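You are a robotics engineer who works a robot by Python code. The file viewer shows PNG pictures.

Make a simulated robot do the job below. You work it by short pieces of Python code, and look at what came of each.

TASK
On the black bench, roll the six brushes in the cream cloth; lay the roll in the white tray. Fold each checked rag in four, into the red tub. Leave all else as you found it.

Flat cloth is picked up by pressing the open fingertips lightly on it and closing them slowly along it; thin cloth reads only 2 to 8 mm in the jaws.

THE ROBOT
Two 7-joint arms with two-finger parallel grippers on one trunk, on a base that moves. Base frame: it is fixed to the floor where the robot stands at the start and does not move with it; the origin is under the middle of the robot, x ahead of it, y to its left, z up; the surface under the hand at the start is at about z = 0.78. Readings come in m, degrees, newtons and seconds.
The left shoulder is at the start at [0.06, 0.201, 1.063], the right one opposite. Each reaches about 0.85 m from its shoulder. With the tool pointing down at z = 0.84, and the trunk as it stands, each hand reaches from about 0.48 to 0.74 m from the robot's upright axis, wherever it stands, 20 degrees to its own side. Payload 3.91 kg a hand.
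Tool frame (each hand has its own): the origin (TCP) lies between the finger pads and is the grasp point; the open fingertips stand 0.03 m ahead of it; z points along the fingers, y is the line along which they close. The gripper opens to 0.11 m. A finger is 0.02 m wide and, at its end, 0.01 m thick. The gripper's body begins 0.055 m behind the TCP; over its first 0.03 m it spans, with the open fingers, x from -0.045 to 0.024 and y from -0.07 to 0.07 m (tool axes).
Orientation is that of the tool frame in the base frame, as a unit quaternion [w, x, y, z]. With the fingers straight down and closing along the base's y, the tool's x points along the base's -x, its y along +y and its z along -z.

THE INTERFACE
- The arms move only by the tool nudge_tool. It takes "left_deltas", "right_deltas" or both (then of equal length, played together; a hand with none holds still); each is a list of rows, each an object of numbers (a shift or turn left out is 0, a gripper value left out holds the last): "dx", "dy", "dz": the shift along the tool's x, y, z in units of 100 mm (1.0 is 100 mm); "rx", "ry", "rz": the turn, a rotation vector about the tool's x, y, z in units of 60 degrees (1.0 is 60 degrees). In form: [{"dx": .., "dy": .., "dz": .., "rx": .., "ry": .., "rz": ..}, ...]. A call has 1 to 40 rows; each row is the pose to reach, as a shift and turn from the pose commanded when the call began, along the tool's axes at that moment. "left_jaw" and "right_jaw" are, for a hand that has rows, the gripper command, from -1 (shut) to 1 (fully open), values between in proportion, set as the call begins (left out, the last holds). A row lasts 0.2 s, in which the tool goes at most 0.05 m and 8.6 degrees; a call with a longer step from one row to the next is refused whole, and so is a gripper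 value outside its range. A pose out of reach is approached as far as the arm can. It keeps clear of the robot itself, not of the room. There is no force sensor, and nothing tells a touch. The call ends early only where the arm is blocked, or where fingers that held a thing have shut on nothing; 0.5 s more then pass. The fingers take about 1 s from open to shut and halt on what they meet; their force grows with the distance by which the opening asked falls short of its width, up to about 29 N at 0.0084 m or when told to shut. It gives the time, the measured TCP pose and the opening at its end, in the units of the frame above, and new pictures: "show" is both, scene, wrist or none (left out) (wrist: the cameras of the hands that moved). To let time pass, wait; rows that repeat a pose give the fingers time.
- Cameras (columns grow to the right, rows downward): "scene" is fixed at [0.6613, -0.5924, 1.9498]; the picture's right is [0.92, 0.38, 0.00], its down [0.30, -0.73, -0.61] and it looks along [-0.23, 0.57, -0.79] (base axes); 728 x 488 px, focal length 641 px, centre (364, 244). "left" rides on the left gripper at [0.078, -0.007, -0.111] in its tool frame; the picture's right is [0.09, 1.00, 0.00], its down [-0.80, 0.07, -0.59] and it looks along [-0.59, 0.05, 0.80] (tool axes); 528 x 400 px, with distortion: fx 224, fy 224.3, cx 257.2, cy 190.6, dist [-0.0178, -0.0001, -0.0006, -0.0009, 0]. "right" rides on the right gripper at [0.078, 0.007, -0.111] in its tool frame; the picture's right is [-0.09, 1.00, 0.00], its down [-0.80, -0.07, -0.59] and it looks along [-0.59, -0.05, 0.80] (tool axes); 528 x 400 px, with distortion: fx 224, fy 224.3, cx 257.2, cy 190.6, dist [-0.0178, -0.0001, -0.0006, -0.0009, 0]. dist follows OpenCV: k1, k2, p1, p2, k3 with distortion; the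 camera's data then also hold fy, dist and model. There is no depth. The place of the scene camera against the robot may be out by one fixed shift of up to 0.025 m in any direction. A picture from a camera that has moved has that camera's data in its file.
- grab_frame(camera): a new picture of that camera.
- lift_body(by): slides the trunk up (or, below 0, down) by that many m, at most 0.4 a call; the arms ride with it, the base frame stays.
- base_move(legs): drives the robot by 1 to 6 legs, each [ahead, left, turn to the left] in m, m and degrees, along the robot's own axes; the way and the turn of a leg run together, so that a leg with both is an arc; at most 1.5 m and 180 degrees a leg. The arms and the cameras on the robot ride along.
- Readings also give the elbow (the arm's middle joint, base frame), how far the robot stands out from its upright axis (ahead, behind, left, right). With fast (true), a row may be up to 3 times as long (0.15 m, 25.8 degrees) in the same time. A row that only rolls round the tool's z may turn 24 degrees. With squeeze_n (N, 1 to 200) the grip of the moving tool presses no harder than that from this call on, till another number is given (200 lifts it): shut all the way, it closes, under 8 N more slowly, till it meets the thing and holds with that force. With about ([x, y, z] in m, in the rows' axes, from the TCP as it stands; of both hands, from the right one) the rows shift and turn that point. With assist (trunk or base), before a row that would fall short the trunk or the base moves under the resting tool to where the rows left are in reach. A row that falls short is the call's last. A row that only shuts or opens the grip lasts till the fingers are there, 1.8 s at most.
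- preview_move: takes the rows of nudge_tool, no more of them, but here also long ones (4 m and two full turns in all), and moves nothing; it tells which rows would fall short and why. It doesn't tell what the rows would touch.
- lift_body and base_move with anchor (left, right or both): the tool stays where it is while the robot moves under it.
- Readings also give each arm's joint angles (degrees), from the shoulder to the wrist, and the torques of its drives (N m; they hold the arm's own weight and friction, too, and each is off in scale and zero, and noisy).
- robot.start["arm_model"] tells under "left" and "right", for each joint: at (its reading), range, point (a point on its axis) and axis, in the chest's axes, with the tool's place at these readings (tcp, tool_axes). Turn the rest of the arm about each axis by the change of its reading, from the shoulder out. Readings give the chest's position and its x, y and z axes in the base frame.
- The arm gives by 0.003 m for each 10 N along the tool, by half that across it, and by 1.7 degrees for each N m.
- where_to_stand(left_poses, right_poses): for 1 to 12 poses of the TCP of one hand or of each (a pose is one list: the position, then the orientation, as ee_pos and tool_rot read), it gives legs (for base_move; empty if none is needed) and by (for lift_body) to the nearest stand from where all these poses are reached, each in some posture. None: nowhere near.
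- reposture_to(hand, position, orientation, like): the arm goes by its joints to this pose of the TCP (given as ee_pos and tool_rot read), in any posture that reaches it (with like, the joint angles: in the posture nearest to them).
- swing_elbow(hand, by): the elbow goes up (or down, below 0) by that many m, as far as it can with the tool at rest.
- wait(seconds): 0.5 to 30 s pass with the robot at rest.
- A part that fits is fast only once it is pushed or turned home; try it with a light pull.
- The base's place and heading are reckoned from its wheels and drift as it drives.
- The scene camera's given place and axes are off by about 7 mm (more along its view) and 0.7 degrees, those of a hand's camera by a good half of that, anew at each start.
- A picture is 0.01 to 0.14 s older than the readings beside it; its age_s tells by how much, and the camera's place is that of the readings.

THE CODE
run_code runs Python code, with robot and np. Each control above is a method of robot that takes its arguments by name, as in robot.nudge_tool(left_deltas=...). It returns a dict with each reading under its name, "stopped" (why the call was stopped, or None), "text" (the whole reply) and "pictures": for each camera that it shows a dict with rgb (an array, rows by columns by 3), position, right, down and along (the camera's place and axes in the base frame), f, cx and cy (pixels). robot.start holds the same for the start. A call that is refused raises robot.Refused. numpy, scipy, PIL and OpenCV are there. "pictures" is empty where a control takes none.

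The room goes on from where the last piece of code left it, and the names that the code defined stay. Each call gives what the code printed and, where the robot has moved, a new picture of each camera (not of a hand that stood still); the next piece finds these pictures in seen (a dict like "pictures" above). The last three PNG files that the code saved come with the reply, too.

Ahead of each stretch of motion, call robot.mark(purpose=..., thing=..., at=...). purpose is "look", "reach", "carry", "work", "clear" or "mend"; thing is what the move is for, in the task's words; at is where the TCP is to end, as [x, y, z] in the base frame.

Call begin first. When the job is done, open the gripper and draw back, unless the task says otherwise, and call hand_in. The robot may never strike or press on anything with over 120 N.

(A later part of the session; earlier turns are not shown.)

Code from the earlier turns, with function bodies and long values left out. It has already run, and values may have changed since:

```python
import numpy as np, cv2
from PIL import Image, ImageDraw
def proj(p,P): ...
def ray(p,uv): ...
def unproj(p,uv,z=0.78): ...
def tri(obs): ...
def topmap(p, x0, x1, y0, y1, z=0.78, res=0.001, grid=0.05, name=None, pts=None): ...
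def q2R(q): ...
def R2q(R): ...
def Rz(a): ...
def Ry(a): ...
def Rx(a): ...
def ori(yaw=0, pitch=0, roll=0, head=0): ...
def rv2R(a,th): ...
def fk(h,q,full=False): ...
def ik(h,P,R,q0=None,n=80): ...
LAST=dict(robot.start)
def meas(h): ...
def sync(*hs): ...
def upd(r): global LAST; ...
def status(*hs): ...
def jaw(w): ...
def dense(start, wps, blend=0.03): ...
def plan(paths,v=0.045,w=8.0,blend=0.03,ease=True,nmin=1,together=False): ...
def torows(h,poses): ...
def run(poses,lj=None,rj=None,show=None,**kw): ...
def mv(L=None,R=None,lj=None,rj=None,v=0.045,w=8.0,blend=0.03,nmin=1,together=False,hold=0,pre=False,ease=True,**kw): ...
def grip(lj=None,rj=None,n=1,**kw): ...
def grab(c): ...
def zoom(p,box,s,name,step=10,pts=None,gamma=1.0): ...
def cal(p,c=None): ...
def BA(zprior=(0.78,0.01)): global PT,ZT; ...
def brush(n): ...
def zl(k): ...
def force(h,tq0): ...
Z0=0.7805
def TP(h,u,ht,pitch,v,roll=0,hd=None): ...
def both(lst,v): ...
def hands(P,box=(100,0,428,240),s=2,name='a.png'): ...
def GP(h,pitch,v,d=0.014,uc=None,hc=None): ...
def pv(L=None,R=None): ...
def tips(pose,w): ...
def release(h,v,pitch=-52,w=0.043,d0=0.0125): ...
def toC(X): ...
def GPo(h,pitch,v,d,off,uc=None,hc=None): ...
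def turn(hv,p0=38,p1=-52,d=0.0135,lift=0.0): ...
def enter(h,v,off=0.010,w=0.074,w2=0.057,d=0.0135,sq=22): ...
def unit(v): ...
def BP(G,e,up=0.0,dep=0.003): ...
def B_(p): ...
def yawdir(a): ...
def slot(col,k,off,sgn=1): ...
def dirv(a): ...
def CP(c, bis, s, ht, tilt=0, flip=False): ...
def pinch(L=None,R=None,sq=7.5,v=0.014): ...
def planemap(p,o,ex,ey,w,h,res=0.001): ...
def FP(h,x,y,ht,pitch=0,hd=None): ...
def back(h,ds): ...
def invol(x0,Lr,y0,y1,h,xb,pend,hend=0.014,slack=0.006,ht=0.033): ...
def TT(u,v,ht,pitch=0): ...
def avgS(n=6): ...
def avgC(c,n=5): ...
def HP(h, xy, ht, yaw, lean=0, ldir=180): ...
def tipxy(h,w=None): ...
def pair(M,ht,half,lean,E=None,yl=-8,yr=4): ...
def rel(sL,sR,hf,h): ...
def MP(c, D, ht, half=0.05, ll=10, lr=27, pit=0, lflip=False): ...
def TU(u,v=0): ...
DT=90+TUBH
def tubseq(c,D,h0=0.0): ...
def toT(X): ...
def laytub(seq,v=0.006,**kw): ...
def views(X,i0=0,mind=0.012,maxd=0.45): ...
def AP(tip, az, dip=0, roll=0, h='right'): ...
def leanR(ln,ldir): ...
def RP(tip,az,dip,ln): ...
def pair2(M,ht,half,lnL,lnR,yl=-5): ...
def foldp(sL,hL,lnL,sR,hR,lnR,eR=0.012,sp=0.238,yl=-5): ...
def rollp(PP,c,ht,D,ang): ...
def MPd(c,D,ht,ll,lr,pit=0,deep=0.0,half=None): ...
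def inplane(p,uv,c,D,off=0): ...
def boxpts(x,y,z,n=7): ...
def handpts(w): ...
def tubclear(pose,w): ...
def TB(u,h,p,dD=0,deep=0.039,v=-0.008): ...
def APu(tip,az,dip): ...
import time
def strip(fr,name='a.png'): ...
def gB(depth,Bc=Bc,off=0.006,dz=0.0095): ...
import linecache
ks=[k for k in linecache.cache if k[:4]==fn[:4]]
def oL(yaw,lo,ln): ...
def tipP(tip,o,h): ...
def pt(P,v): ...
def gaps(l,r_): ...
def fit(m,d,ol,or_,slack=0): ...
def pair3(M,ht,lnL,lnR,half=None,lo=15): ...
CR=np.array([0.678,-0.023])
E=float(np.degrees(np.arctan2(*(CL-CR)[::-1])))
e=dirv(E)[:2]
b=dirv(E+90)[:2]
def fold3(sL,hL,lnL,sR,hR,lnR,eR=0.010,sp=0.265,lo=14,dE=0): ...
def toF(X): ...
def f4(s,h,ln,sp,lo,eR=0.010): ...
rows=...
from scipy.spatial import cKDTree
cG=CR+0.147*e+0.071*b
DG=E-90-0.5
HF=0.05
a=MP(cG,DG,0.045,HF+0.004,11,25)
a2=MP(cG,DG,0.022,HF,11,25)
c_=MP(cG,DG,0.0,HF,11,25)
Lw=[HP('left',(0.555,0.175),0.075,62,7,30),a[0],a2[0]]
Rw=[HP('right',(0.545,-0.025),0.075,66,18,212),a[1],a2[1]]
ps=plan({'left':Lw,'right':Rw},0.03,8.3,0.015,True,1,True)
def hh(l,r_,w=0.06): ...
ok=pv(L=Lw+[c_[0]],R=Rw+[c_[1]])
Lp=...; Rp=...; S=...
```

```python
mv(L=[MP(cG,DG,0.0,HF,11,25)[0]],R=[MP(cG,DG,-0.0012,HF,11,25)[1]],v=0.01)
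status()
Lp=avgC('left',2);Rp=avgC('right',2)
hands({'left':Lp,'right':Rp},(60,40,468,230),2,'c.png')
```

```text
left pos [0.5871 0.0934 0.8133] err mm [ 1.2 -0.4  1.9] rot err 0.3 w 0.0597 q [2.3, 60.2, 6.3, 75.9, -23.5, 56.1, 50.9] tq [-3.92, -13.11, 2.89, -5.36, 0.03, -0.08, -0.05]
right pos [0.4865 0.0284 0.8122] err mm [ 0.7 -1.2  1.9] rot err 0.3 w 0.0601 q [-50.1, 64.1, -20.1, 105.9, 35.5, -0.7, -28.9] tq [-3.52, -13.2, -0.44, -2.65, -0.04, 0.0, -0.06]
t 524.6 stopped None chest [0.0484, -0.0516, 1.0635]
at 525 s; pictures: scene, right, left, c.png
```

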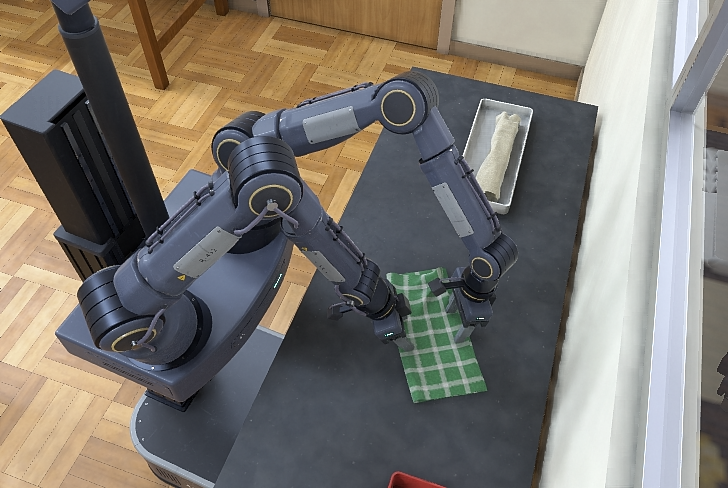

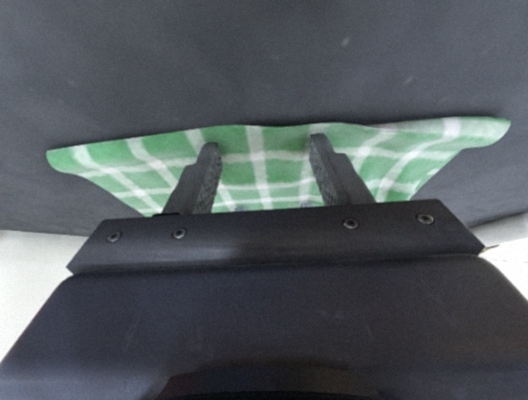

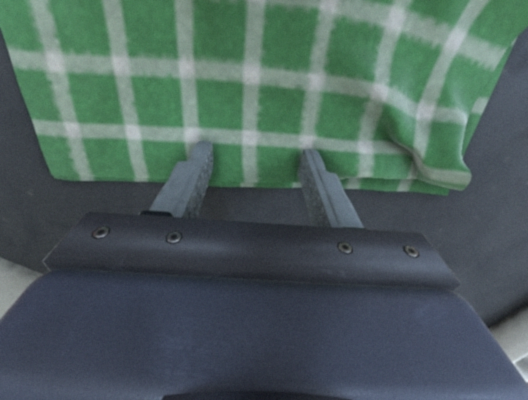

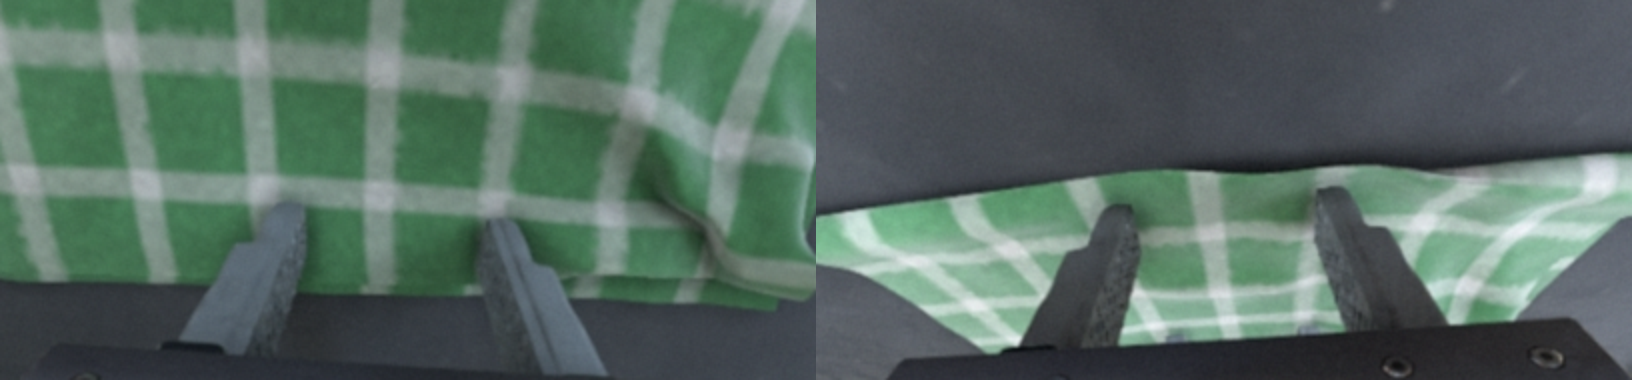

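```python
grip(lj=0,rj=0,squeeze_n=7.5)
print(LAST['left_gripper_width'],LAST['right_gripper_width'])
status()
S=avgS(2);Lp=avgC('left',2);Rp=avgC('right',2)
hands({'left':Lp,'right':Rp},(60,0,468,230),2,'c.png')
zoom(S,(375,260,505,410),6,'a.png',20)
```

```text
0.0121 0.0043
left pos [0.587  0.0935 0.8134] err mm [ 1.1 -0.3  2. ] rot err 0.2 w 0.0121 q [2.3, 60.2, 6.3, 75.9, -23.4, 56.0, 50.8] tq [-4.52, -12.98, 3.33, -4.6, 0.19, -0.11, 0.03]
right pos [0.4865 0.0284 0.8123] err mm [ 0.7 -1.2  2. ] rot err 0.3 w 0.0043 q [-49.4, 63.8, -19.5, 106.1, 35.0, -1.1, -29.3] tq [-3.21, -13.15, -1.2, -2.61, -0.04, -0.18, -0.04]
t 529.0 stopped None chest [0.0483, -0.0514, 1.0633]
at 529 s; pictures: scene, right, left, c.png, a.png
```

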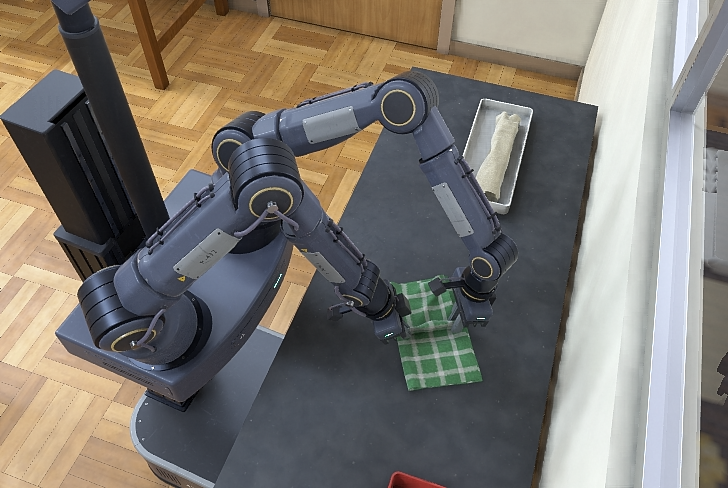

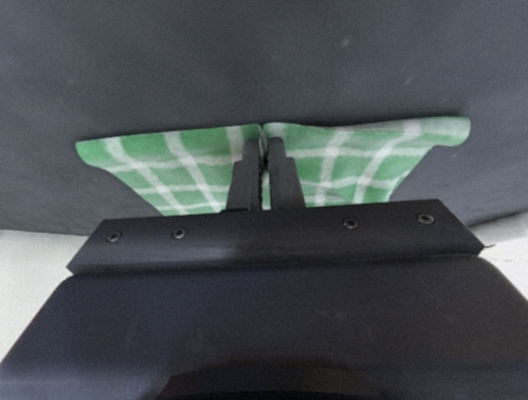

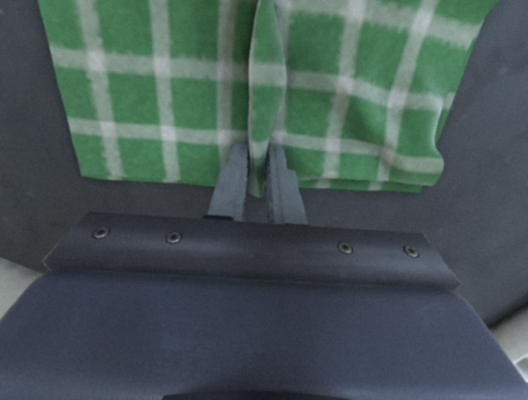

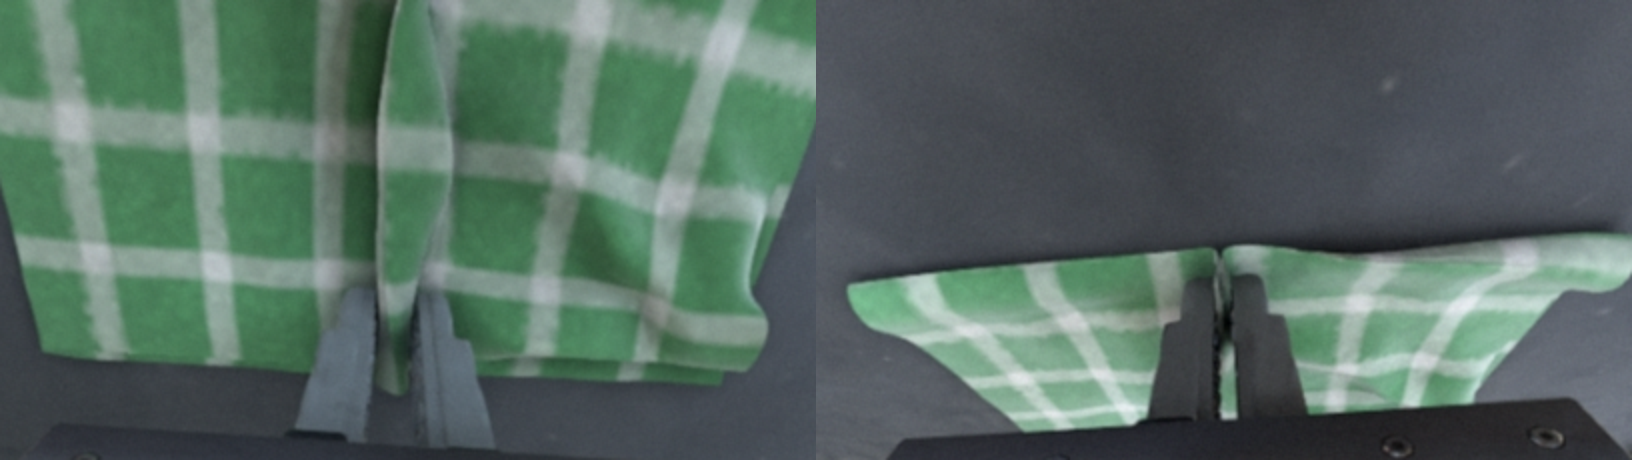

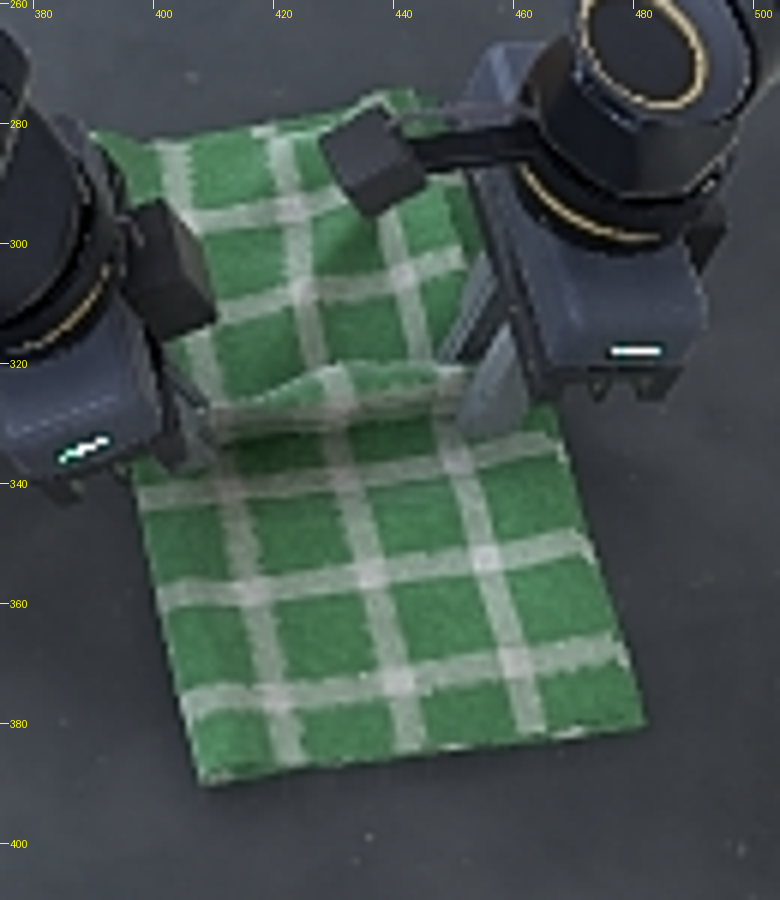

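```python
grip(lj=0,rj=0,squeeze_n=14)
status()
Lp=avgC('left',2);Rp=avgC('right',2)
hands({'left':Lp,'right':Rp},(60,0,468,230),2,'c.png')
```

```text
left pos [0.5872 0.0935 0.8135] err mm [ 1.3 -0.3  2.1] rot err 0.2 w 0.0043 q [2.3, 60.2, 6.3, 75.7, -23.3, 56.3, 50.7] tq [-3.66, -13.26, 2.58, -5.35, -0.15, -0.11, 0.01]
right pos [0.4868 0.0284 0.8122] err mm [ 1.  -1.2  1.9] rot err 0.5 w 0.0039 q [-49.2, 63.8, -19.3, 106.1, 34.8, -1.3, -29.4] tq [-3.0, -13.19, -1.0, -2.18, -0.04, -0.22, -0.04]
t 530.0 stopped None chest [0.0483, -0.0515, 1.0633]
at 530 s; pictures: scene, left, c.png
```

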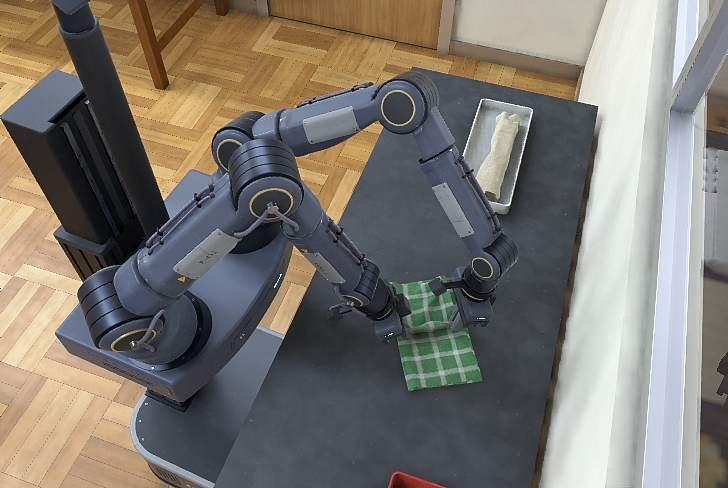

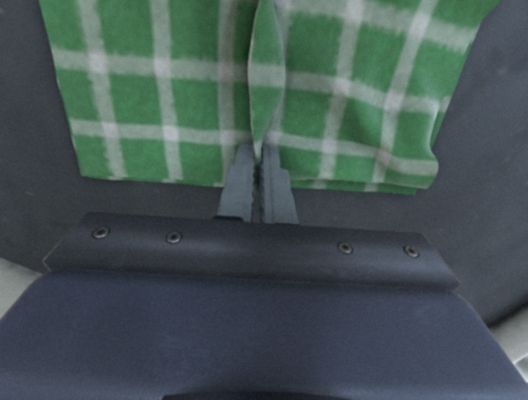

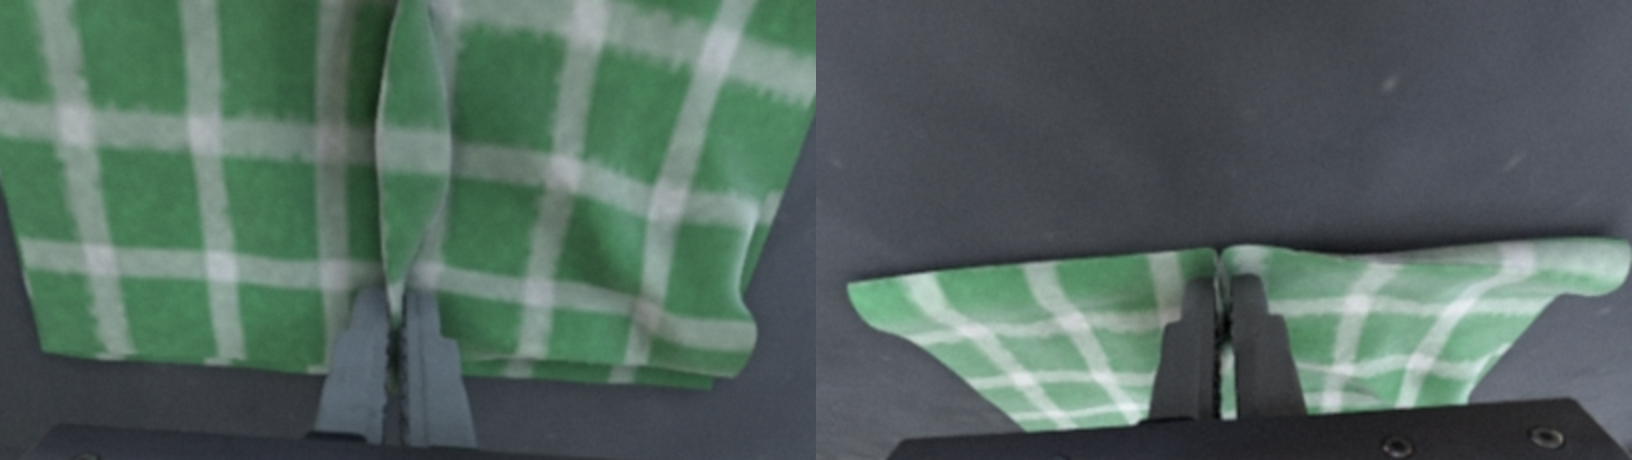

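```python
sq=[MP(cG,DG,0.03,HF,11,25),MP(cG,DG,0.10,HF,12,24),MP(cG+[0.012,-0.018],DG+7,0.18,HF,13,23,3)]
robot.mark(purpose='work',thing='green checked rag',at=[float(v) for v in sq[-1][1][0]])
mv(L=[p[0] for p in sq],R=[p[1] for p in sq],together=True,v=0.02)
status()
time.sleep(0.7)
S=avgS(2);Lp=avgC('left',1);Rp=avgC('right',1)
zoom(S,(370,230,540,390),6,'a.png',20)
```

```text
left pos [0.5951 0.0827 0.9918] err mm [ 1.3 -0.5  0.4] rot err 0.3 w 0.0043 q [-1.4, 44.6, 10.9, 70.5, -16.1, 76.0, 56.0] tq [-4.07, -14.07, 3.08, -7.62, -0.02, -0.12, -0.03]
right pos [0.5028 0.0055 0.9916] err mm [ 0.7 -1.6  0. ] rot err 0.3 w 0.0039 q [-69.5, 46.2, -45.8, 102.0, 27.1, 32.2, -27.9] tq [-3.17, -10.59, -2.29, -4.75, 0.04, -0.25, -0.03]
t 532.7 stopped None chest [0.0486, -0.0514, 1.0636]
at 534 s; pictures: scene, right, left, a.png
```

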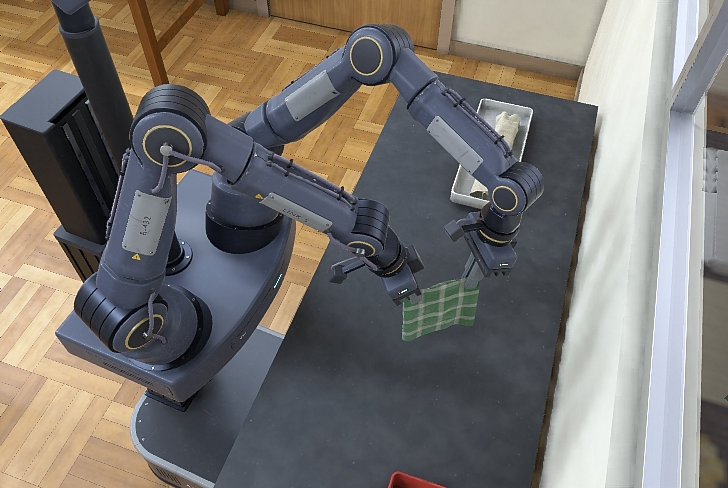

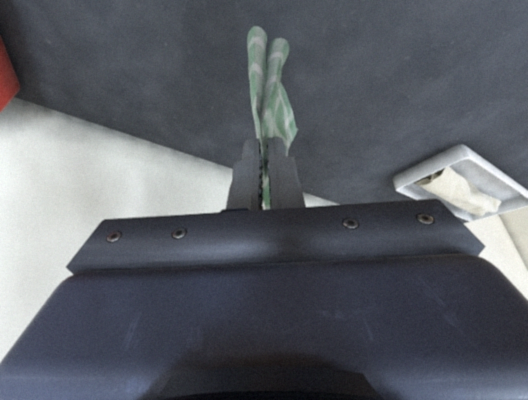

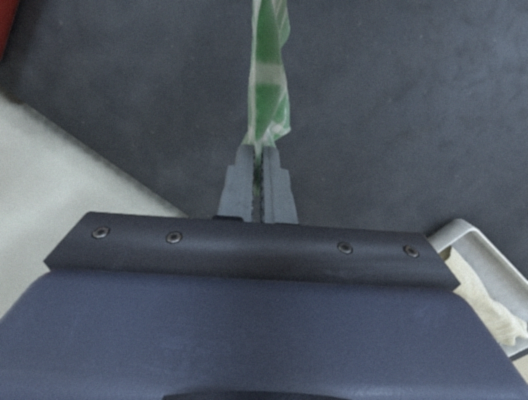

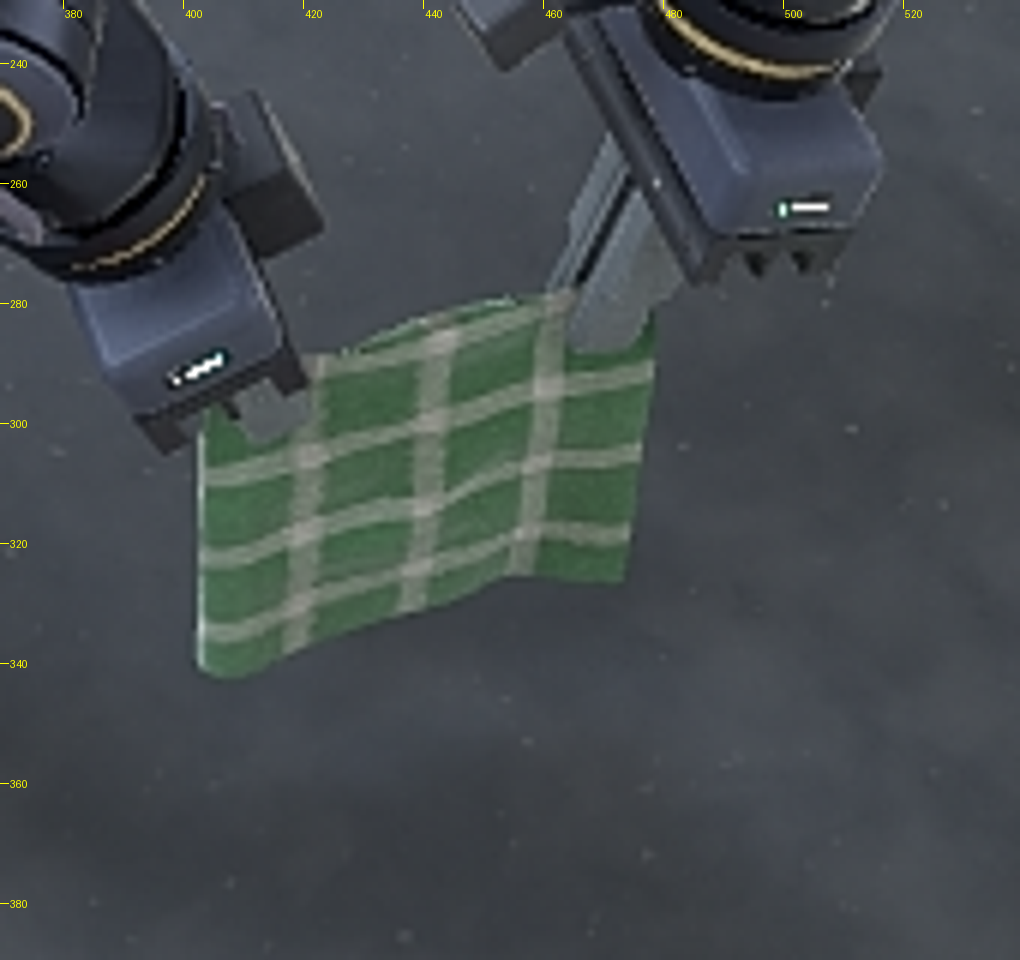

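```python
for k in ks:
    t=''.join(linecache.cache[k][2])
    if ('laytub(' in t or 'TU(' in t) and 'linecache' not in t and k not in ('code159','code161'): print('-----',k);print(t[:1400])
Lp=avgC('left',3);Rp=avgC('right',3)
Image.fromarray(np.hstack([np.array(zoom(p,(215,0,325,170),6,None,10,gamma=0.75)) for p in (Lp,Rp)])).save('a.png')
```

```text
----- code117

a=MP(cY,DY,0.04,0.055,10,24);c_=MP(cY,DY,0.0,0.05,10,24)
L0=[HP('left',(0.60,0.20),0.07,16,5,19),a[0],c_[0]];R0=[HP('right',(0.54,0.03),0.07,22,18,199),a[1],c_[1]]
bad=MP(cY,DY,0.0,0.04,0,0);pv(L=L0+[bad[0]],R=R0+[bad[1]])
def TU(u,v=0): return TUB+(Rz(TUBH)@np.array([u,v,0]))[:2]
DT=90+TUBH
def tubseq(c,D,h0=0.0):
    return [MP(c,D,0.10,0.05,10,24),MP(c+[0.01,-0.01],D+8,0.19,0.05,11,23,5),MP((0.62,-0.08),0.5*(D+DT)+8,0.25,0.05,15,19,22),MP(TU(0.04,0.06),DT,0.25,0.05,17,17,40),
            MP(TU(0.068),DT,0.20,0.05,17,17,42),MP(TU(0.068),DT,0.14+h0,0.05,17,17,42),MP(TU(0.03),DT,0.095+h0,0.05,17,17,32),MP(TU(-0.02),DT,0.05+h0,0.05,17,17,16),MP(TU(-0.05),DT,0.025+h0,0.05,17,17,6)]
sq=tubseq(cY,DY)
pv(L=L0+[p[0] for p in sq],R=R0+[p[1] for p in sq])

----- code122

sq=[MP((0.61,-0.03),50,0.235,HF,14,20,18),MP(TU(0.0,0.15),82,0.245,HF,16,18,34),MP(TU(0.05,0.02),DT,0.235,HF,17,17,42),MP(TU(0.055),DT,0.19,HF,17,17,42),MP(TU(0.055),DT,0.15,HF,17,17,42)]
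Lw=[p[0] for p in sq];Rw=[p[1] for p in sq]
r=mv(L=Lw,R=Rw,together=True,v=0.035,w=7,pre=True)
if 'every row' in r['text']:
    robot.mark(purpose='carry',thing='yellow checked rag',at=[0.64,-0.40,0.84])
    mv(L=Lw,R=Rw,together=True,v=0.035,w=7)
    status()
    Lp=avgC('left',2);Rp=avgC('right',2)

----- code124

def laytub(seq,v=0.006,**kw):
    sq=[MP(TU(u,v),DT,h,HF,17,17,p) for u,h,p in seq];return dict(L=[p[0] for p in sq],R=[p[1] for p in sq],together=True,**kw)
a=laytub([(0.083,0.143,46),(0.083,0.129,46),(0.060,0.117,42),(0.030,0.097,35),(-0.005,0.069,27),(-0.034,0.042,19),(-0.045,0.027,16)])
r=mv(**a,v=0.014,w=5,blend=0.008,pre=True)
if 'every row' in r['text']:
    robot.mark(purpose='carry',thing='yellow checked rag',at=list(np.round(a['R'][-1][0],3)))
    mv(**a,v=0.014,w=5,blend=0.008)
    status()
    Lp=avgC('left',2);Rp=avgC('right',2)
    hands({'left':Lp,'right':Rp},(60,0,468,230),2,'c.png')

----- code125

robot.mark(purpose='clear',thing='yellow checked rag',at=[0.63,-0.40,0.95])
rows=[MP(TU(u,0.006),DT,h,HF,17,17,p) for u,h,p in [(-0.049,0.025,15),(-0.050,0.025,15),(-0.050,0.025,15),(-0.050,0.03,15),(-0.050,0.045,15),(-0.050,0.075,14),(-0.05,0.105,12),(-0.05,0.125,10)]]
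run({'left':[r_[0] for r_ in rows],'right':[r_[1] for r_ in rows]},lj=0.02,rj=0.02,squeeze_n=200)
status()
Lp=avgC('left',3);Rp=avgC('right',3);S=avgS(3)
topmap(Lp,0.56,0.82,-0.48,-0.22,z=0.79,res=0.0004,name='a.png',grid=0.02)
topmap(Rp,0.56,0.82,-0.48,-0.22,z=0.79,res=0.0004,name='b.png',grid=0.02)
at 534 s; pictures: a.png
```

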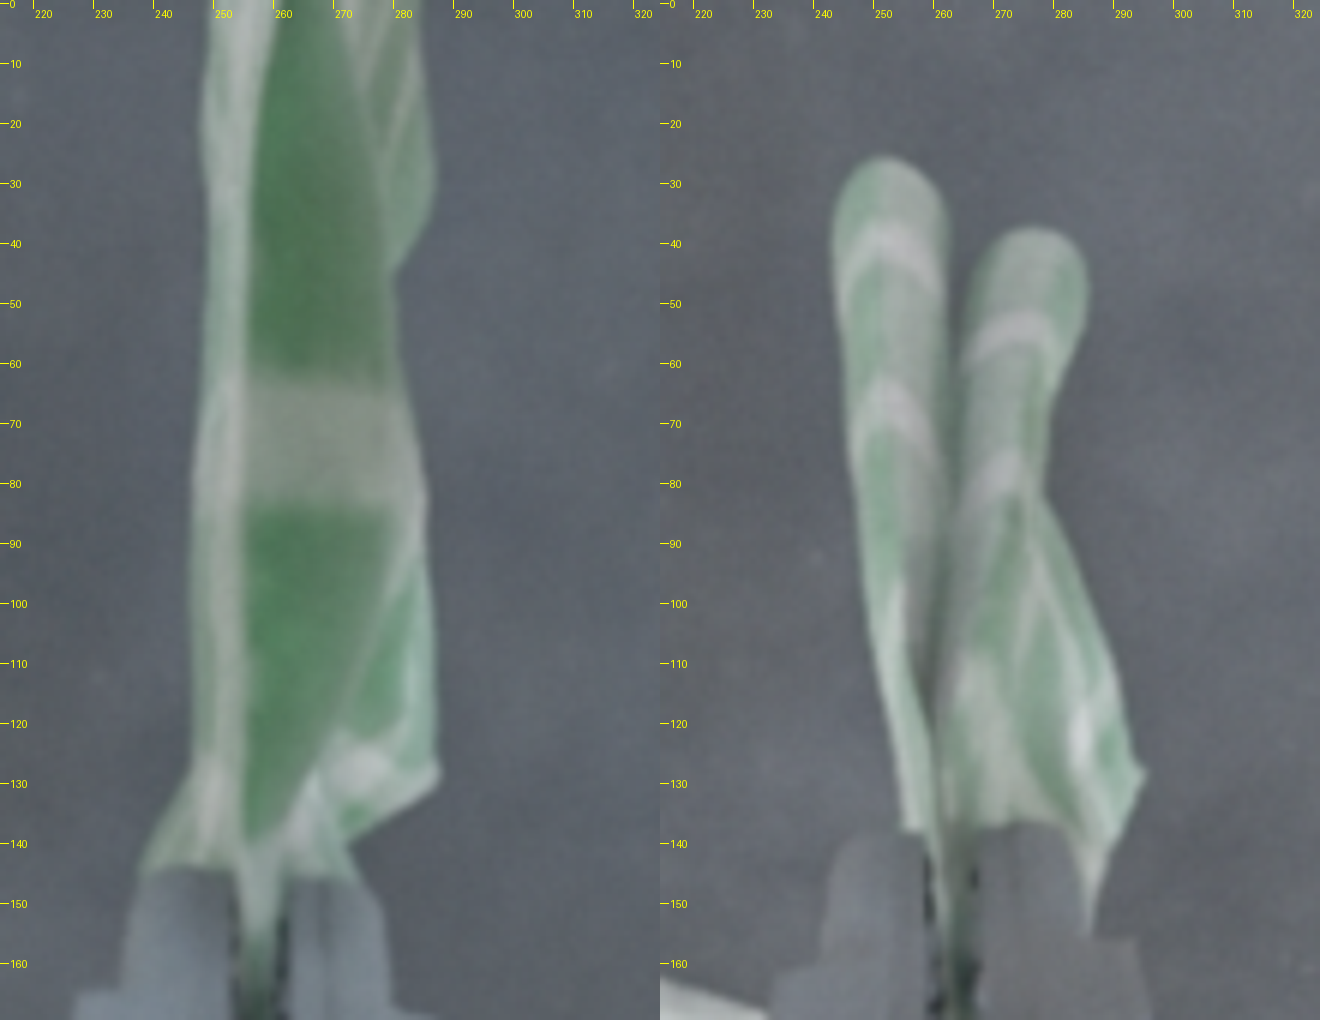

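```python
sq=[MP((0.60,-0.04),58,0.24,HF,14,20,18),MP(TU(0.0,0.15),82,0.255,HF,16,18,34),MP(TU(0.048,0.02),DT,0.245,HF,17,17,42),MP(TU(0.053,0.002),DT,0.21,HF,17,17,42),MP(TU(0.055,0.002),DT,0.178,HF,17,17,42)]
Lw=[p[0] for p in sq];Rw=[p[1] for p in sq]
print([(tubclear(p[0],0.004),tubclear(p[1],0.004)) for p in sq])
r=mv(L=Lw,R=Rw,together=True,v=0.032,w=6.5,pre=True)
if 'every row' in r['text']:
    robot.mark(purpose='carry',thing='green checked rag',at=[float(v) for v in MP(TU(-0.05),DT,0.05,HF,17,17,15)[1][0]])
    mv(L=Lw,R=Rw,together=True,v=0.032,w=6.5)
    status()
    Lp=avgC('left',2);Rp=avgC('right',2)
    hands({'left':Lp,'right':Rp},(200,0,460,230),3,'c.png')
```

```text
[(np.float64(0.296), np.float64(0.231)), (np.float64(0.199), np.float64(0.173)), (np.float64(0.162), np.float64(0.171)), (np.float64(0.131), np.float64(0.133)), (np.float64(0.1), np.float64(0.103))]
18 rows: every row is in reach
left pos [ 0.7189 -0.2862  0.9815] err mm [ 0.6 -1.2 -0.7] rot err 0.2 w 0.0043 q [-44.6, 78.5, -19.1, 39.4, -19.2, 34.3, 139.3] tq [-3.9, -18.83, -1.39, -10.01, -0.34, -0.43, 0.06]
right pos [ 0.7271 -0.4047  0.9818] err mm [ 0.2 -1.4 -0.7] rot err 0.2 w 0.0039 q [16.9, 43.9, -5.4, 66.5, 33.2, 39.0, -148.5] tq [-5.46, -18.84, 1.27, -6.1, 0.37, -0.43, -0.07]
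t 538.8 stopped None chest [0.0492, -0.0539, 1.0635]
at 539 s; pictures: scene, right, left, c.png
```

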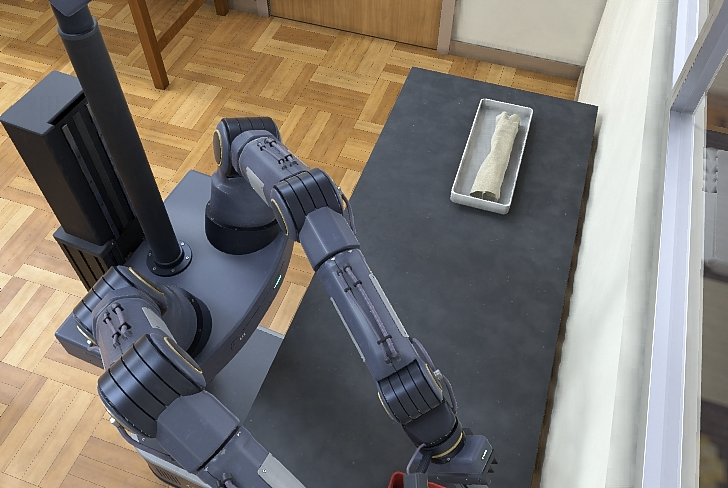

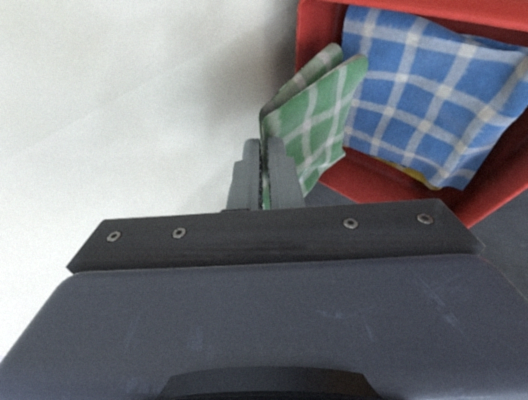

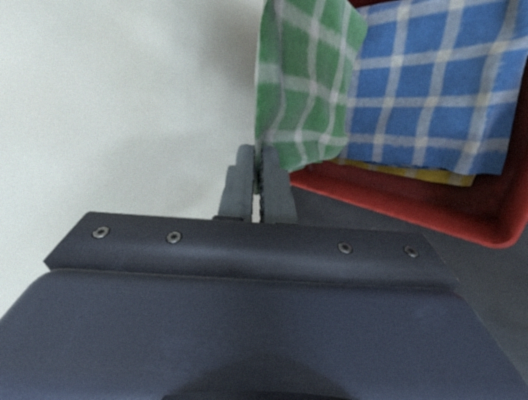

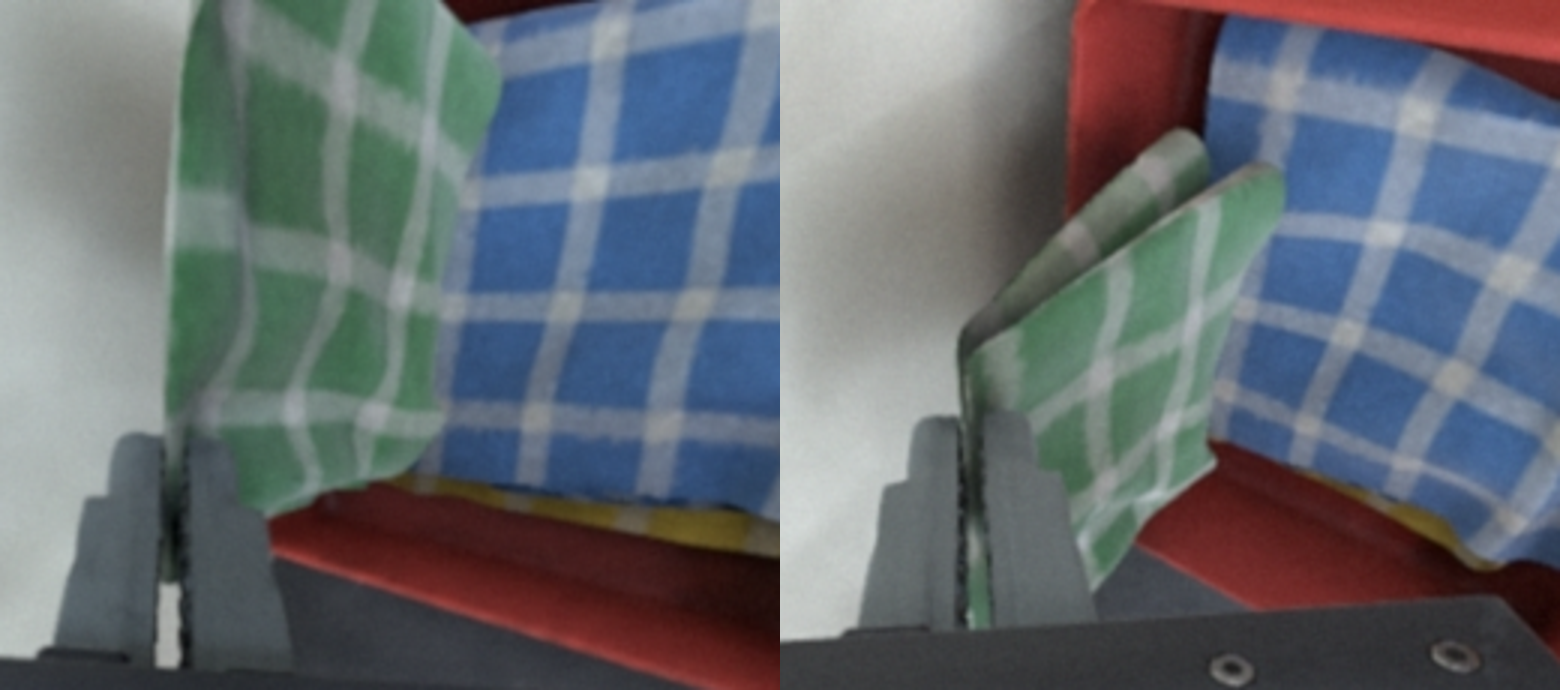

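```python
Lp=avgC('left',3);Rp=avgC('right',3)
zoom(Lp,(250,0,528,230),4,'a.png',20,gamma=0.8)
zoom(Rp,(250,0,528,230),4,'b.png',20,gamma=0.8)
```

```text
at 539 s; pictures: a.png, b.png
```

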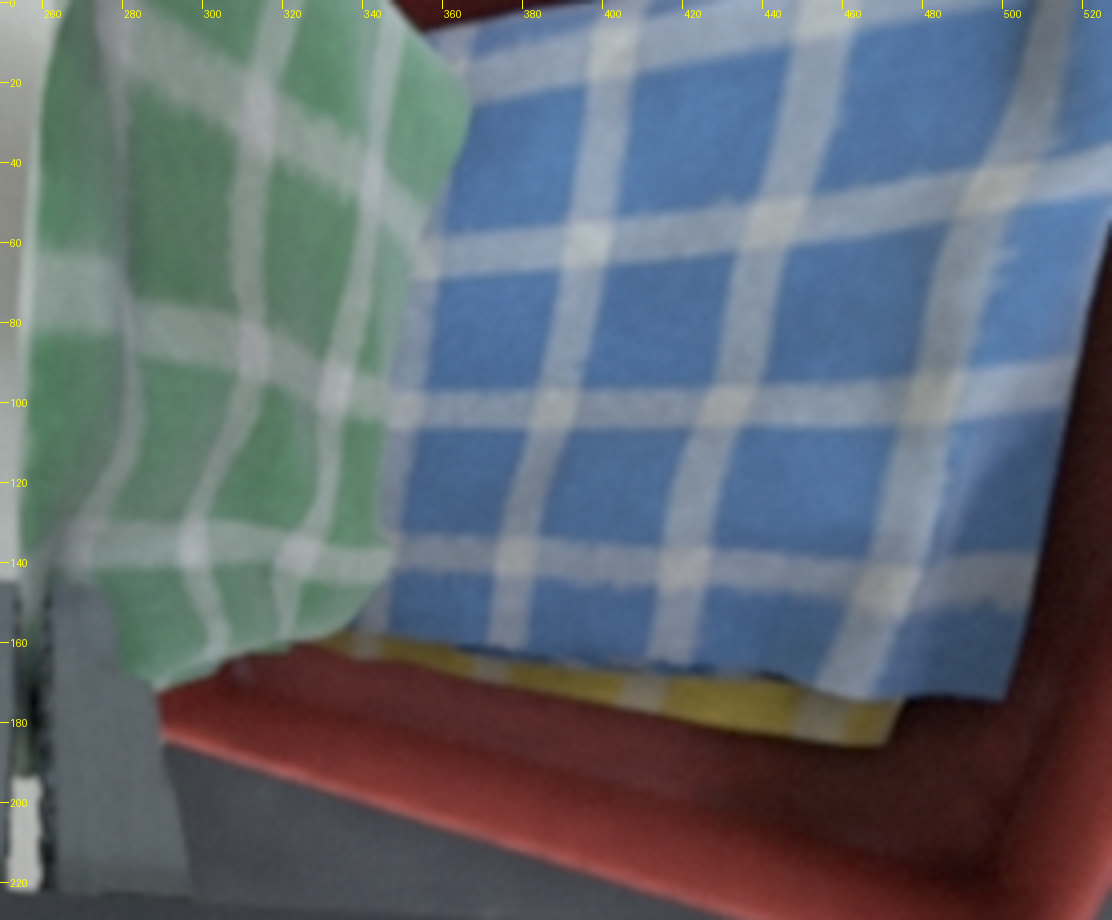

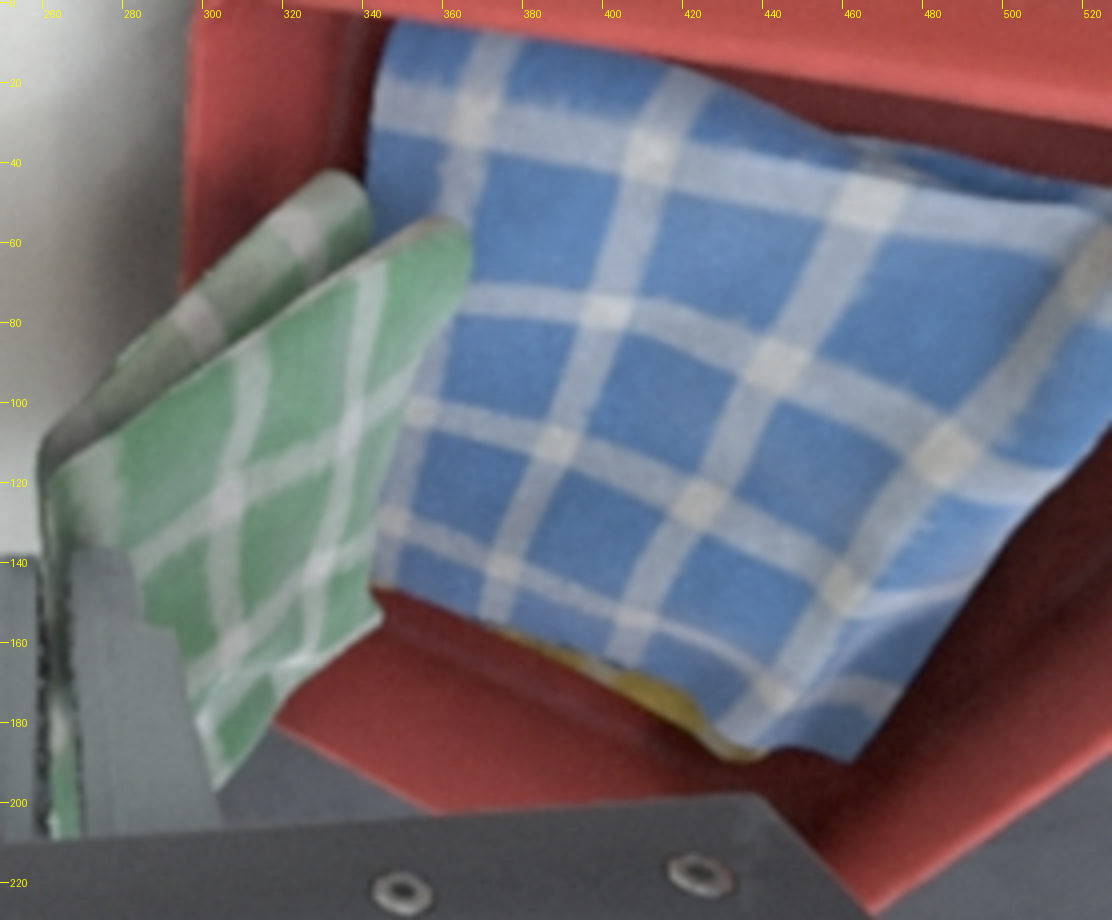

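```python
for n,a_,b_ in [('gfold',(366,25),(366,60)),('gopen',(346,141),(344,155)),('gx1',(342,44),(337,107)),('gx3',(324,139),(322,166)),
 ('b',(378,140),(375,142)),('b',(420,142),(408,154)),('b',(471,147),(442,173)),('b',(388,102),(388,111)),('b',(431,101),(424,125)),('b',(482,99),(460,147)),('b',(396,61),(401,77)),('b',(443,55),(443,92)),('b',(497,47),(485,114)),('b',(402,14),(412,38)),('b',(454,3),(466,50)),('bcorner',(500,173),(462,189)),('b',(351,102),(354,102))]:
    X,er=tri([(Lp,a_),(Rp,b_)]);print(n,toT(X),er)
print('far half',[toT(unproj(Rp,(335,43),Z0+h)) for h in (0.05,0.06)])
print('blue far edge',toT(unproj(Rp,(342,35),Z0+0.025)),toT(unproj(Rp,(343,146),Z0+0.015)))
print('tips',toT(pt(meas('left'),(0,0,0.03))),toT(pt(meas('right'),(0,0,0.03))))
```

```text
gfold [ 0.045 -0.059  0.054] [array([-0.7,  0.1]), array([0.8, 0. ])]
gopen [0.037 0.045 0.062] [array([0.5, 0. ]), array([-0.4, -0.1])]
gx1 [ 0.047 -0.035  0.092] [array([ 0.5, -0. ]), array([-0.4, -0. ])]
gx3 [0.048 0.044 0.093] [array([-0.1, -0. ]), array([0.1, 0. ])]
b [0.017 0.043 0.024] [array([0., 0.]), array([-0., -0.])]
b [-0.021  0.039  0.025] [array([-0.1, -0. ]), array([0.1, 0. ])]
b [-0.059  0.037  0.035] [array([-0.7, -0. ]), array([0.5, 0.2])]
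b [0.018 0.003 0.017] [array([-0.3,  0. ]), array([0.3, 0. ])]
b [-0.02   0.001  0.022] [array([-0.3,  0. ]), array([0.2, 0.1])]
b [-0.055 -0.001  0.038] [array([-0.1,  0. ]), array([0., 0.])]
b [ 0.02  -0.035  0.018] [array([-0.1,  0. ]), array([0.1, 0. ])]
b [-0.019 -0.037  0.026] [array([-0.2,  0. ]), array([0.2, 0. ])]
b [-0.053 -0.037  0.041] [array([ 0.1, -0. ]), array([-0., -0.])]
b [ 0.022 -0.072  0.029] [array([-0.1,  0. ]), array([0.1, 0. ])]
b [-0.017 -0.073  0.033] [array([ 0.5, -0.1]), array([-0.5, -0. ])]
bcorner [-0.085  0.055  0.024] [array([0.2, 0. ]), array([-0.1, -0.1])]
b [0.057 0.005 0.019] [array([-0.3, -0. ]), array([0.3, 0. ])]
far half [array([ 0.078, -0.065,  0.05 ]), array([ 0.073, -0.069,  0.06 ])]
blue far edge [ 0.084 -0.062  0.025] [0.056 0.078 0.015]
tips [0.056 0.053 0.18 ] [ 0.055 -0.049  0.18 ]
at 539 s; pictures: none, as the robot has not moved
```

```python
seq=[(0.072,0.170,46),(0.071,0.151,46),(0.050,0.139,42),(0.022,0.120,35),(-0.012,0.092,27),(-0.038,0.066,19),(-0.048,0.051,16)]
a=laytub(seq,v=0.0)
print([(float(tubclear(l,0.004)),float(tubclear(r_,0.004))) for l,r_ in zip(a['L'],a['R'])])
r=mv(**a,v=0.014,w=5,blend=0.008,pre=True)
if 'every row' in r['text']:
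    robot.mark(purpose='carry',thing='green checked rag',at=[float(v) for v in a['R'][-1][0]])
    mv(**a,v=0.014,w=5,blend=0.008)
    status()
    Lp=avgC('left',2);Rp=avgC('right',2)
    hands({'left':Lp,'right':Rp},(20,0,400,230),2,'c.png')
```

```text
[(0.091, 0.092), (0.074, 0.074), (0.066, 0.067), (0.051, 0.053), (0.036, 0.038), (0.026, 0.029), (0.022, 0.022)]
14 rows: every row is in reach
left pos [ 0.6266 -0.2943  0.861 ] err mm [-0.3 -0.6 -0.4] rot err 0.2 w 0.0043 q [-39.5, 81.7, -5.1, 46.3, -12.4, 41.7, 137.1] tq [-3.46, -18.37, 0.31, -8.5, -0.09, -0.34, 0.0]
right pos [ 0.6361 -0.4131  0.8611] err mm [ 0.6 -1.1 -0.6] rot err 0.2 w 0.0039 q [13.6, 50.2, -17.5, 71.3, 24.0, 48.6, -137.2] tq [-5.11, -17.82, -0.67, -5.52, 0.08, -0.11, -0.04]
t 542.3 stopped None chest [0.0491, -0.054, 1.0631]
at 542 s; pictures: scene, right, left, c.png
```

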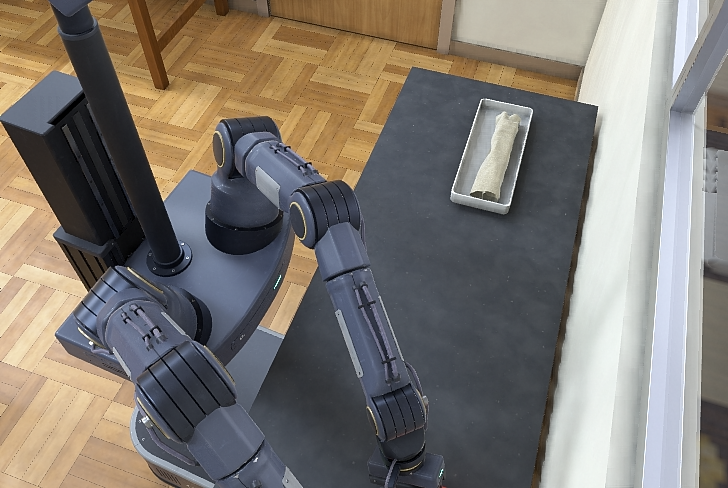

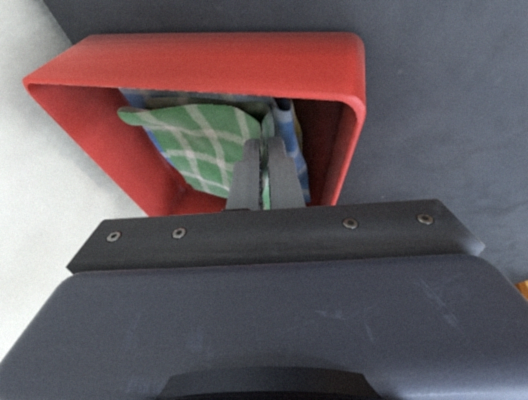

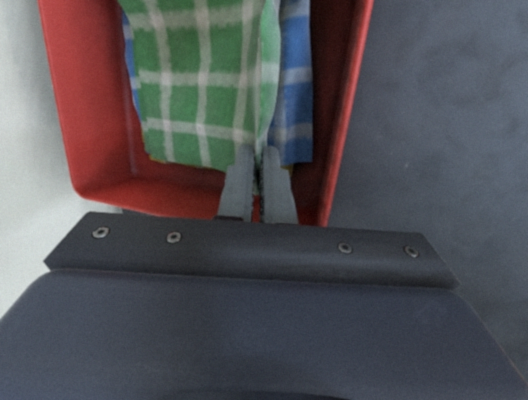

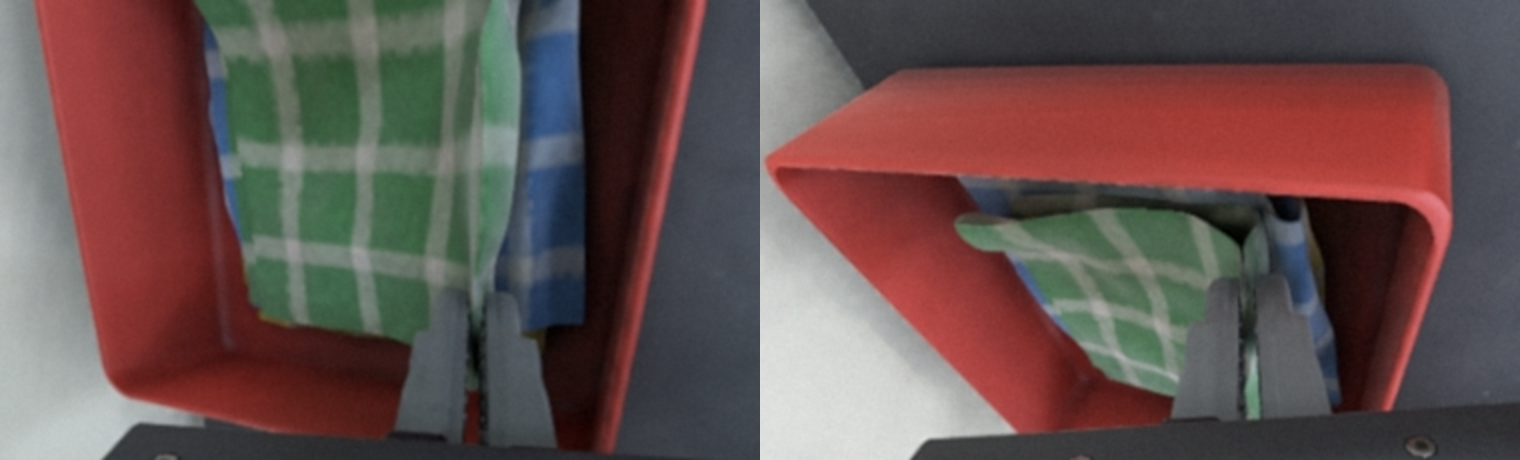

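```python
rows=[MP(TU(u,0.0),DT,h,HF,17,17,p) for u,h,p in [(-0.050,0.049,15),(-0.051,0.049,15),(-0.051,0.049,15),(-0.052,0.054,15),(-0.053,0.068,15),(-0.054,0.095,14),(-0.055,0.125,12),(-0.055,0.15,10)]]
print([(float(tubclear(l,0.02)),float(tubclear(r_,0.02))) for l,r_ in rows])
robot.mark(purpose='clear',thing='green checked rag',at=[float(v) for v in rows[-1][1][0]])
run({'left':[r_[0] for r_ in rows],'right':[r_[1] for r_ in rows]},lj=0.02,rj=0.02,squeeze_n=200)
status()
Lp=avgC('left',4);Rp=avgC('right',4)
zoom(Lp,(100,0,400,230),4,'a.png',20,gamma=0.8)
zoom(Rp,(100,0,400,230),4,'b.png',20,gamma=0.8)
```

```text
[(0.012, 0.012), (0.011, 0.011), (0.011, 0.011), (0.012, 0.012), (0.014, 0.014), (0.027, 0.027), (0.05, 0.05), (0.074, 0.074)]
left pos [ 0.623  -0.2948  0.9608] err mm [ 0.1 -0.8 -0.3] rot err 0.1 w 0.0203 q [-39.9, 76.5, -2.2, 36.6, -8.6, 61.0, 134.6] tq [-4.08, -17.45, 1.0, -9.21, 0.09, -0.39, 0.05]
right pos [ 0.6316 -0.4135  0.9611] err mm [ 0.1 -1.2 -0.3] rot err 0.2 w 0.0199 q [6.7, 43.6, -23.1, 64.7, 18.5, 66.3, -127.0] tq [-5.17, -16.44, 0.06, -6.26, 0.42, 0.08, 0.01]
t 544.6 stopped None chest [0.0492, -0.0538, 1.0626]
at 545 s; pictures: scene, right, left, a.png, b.png
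```

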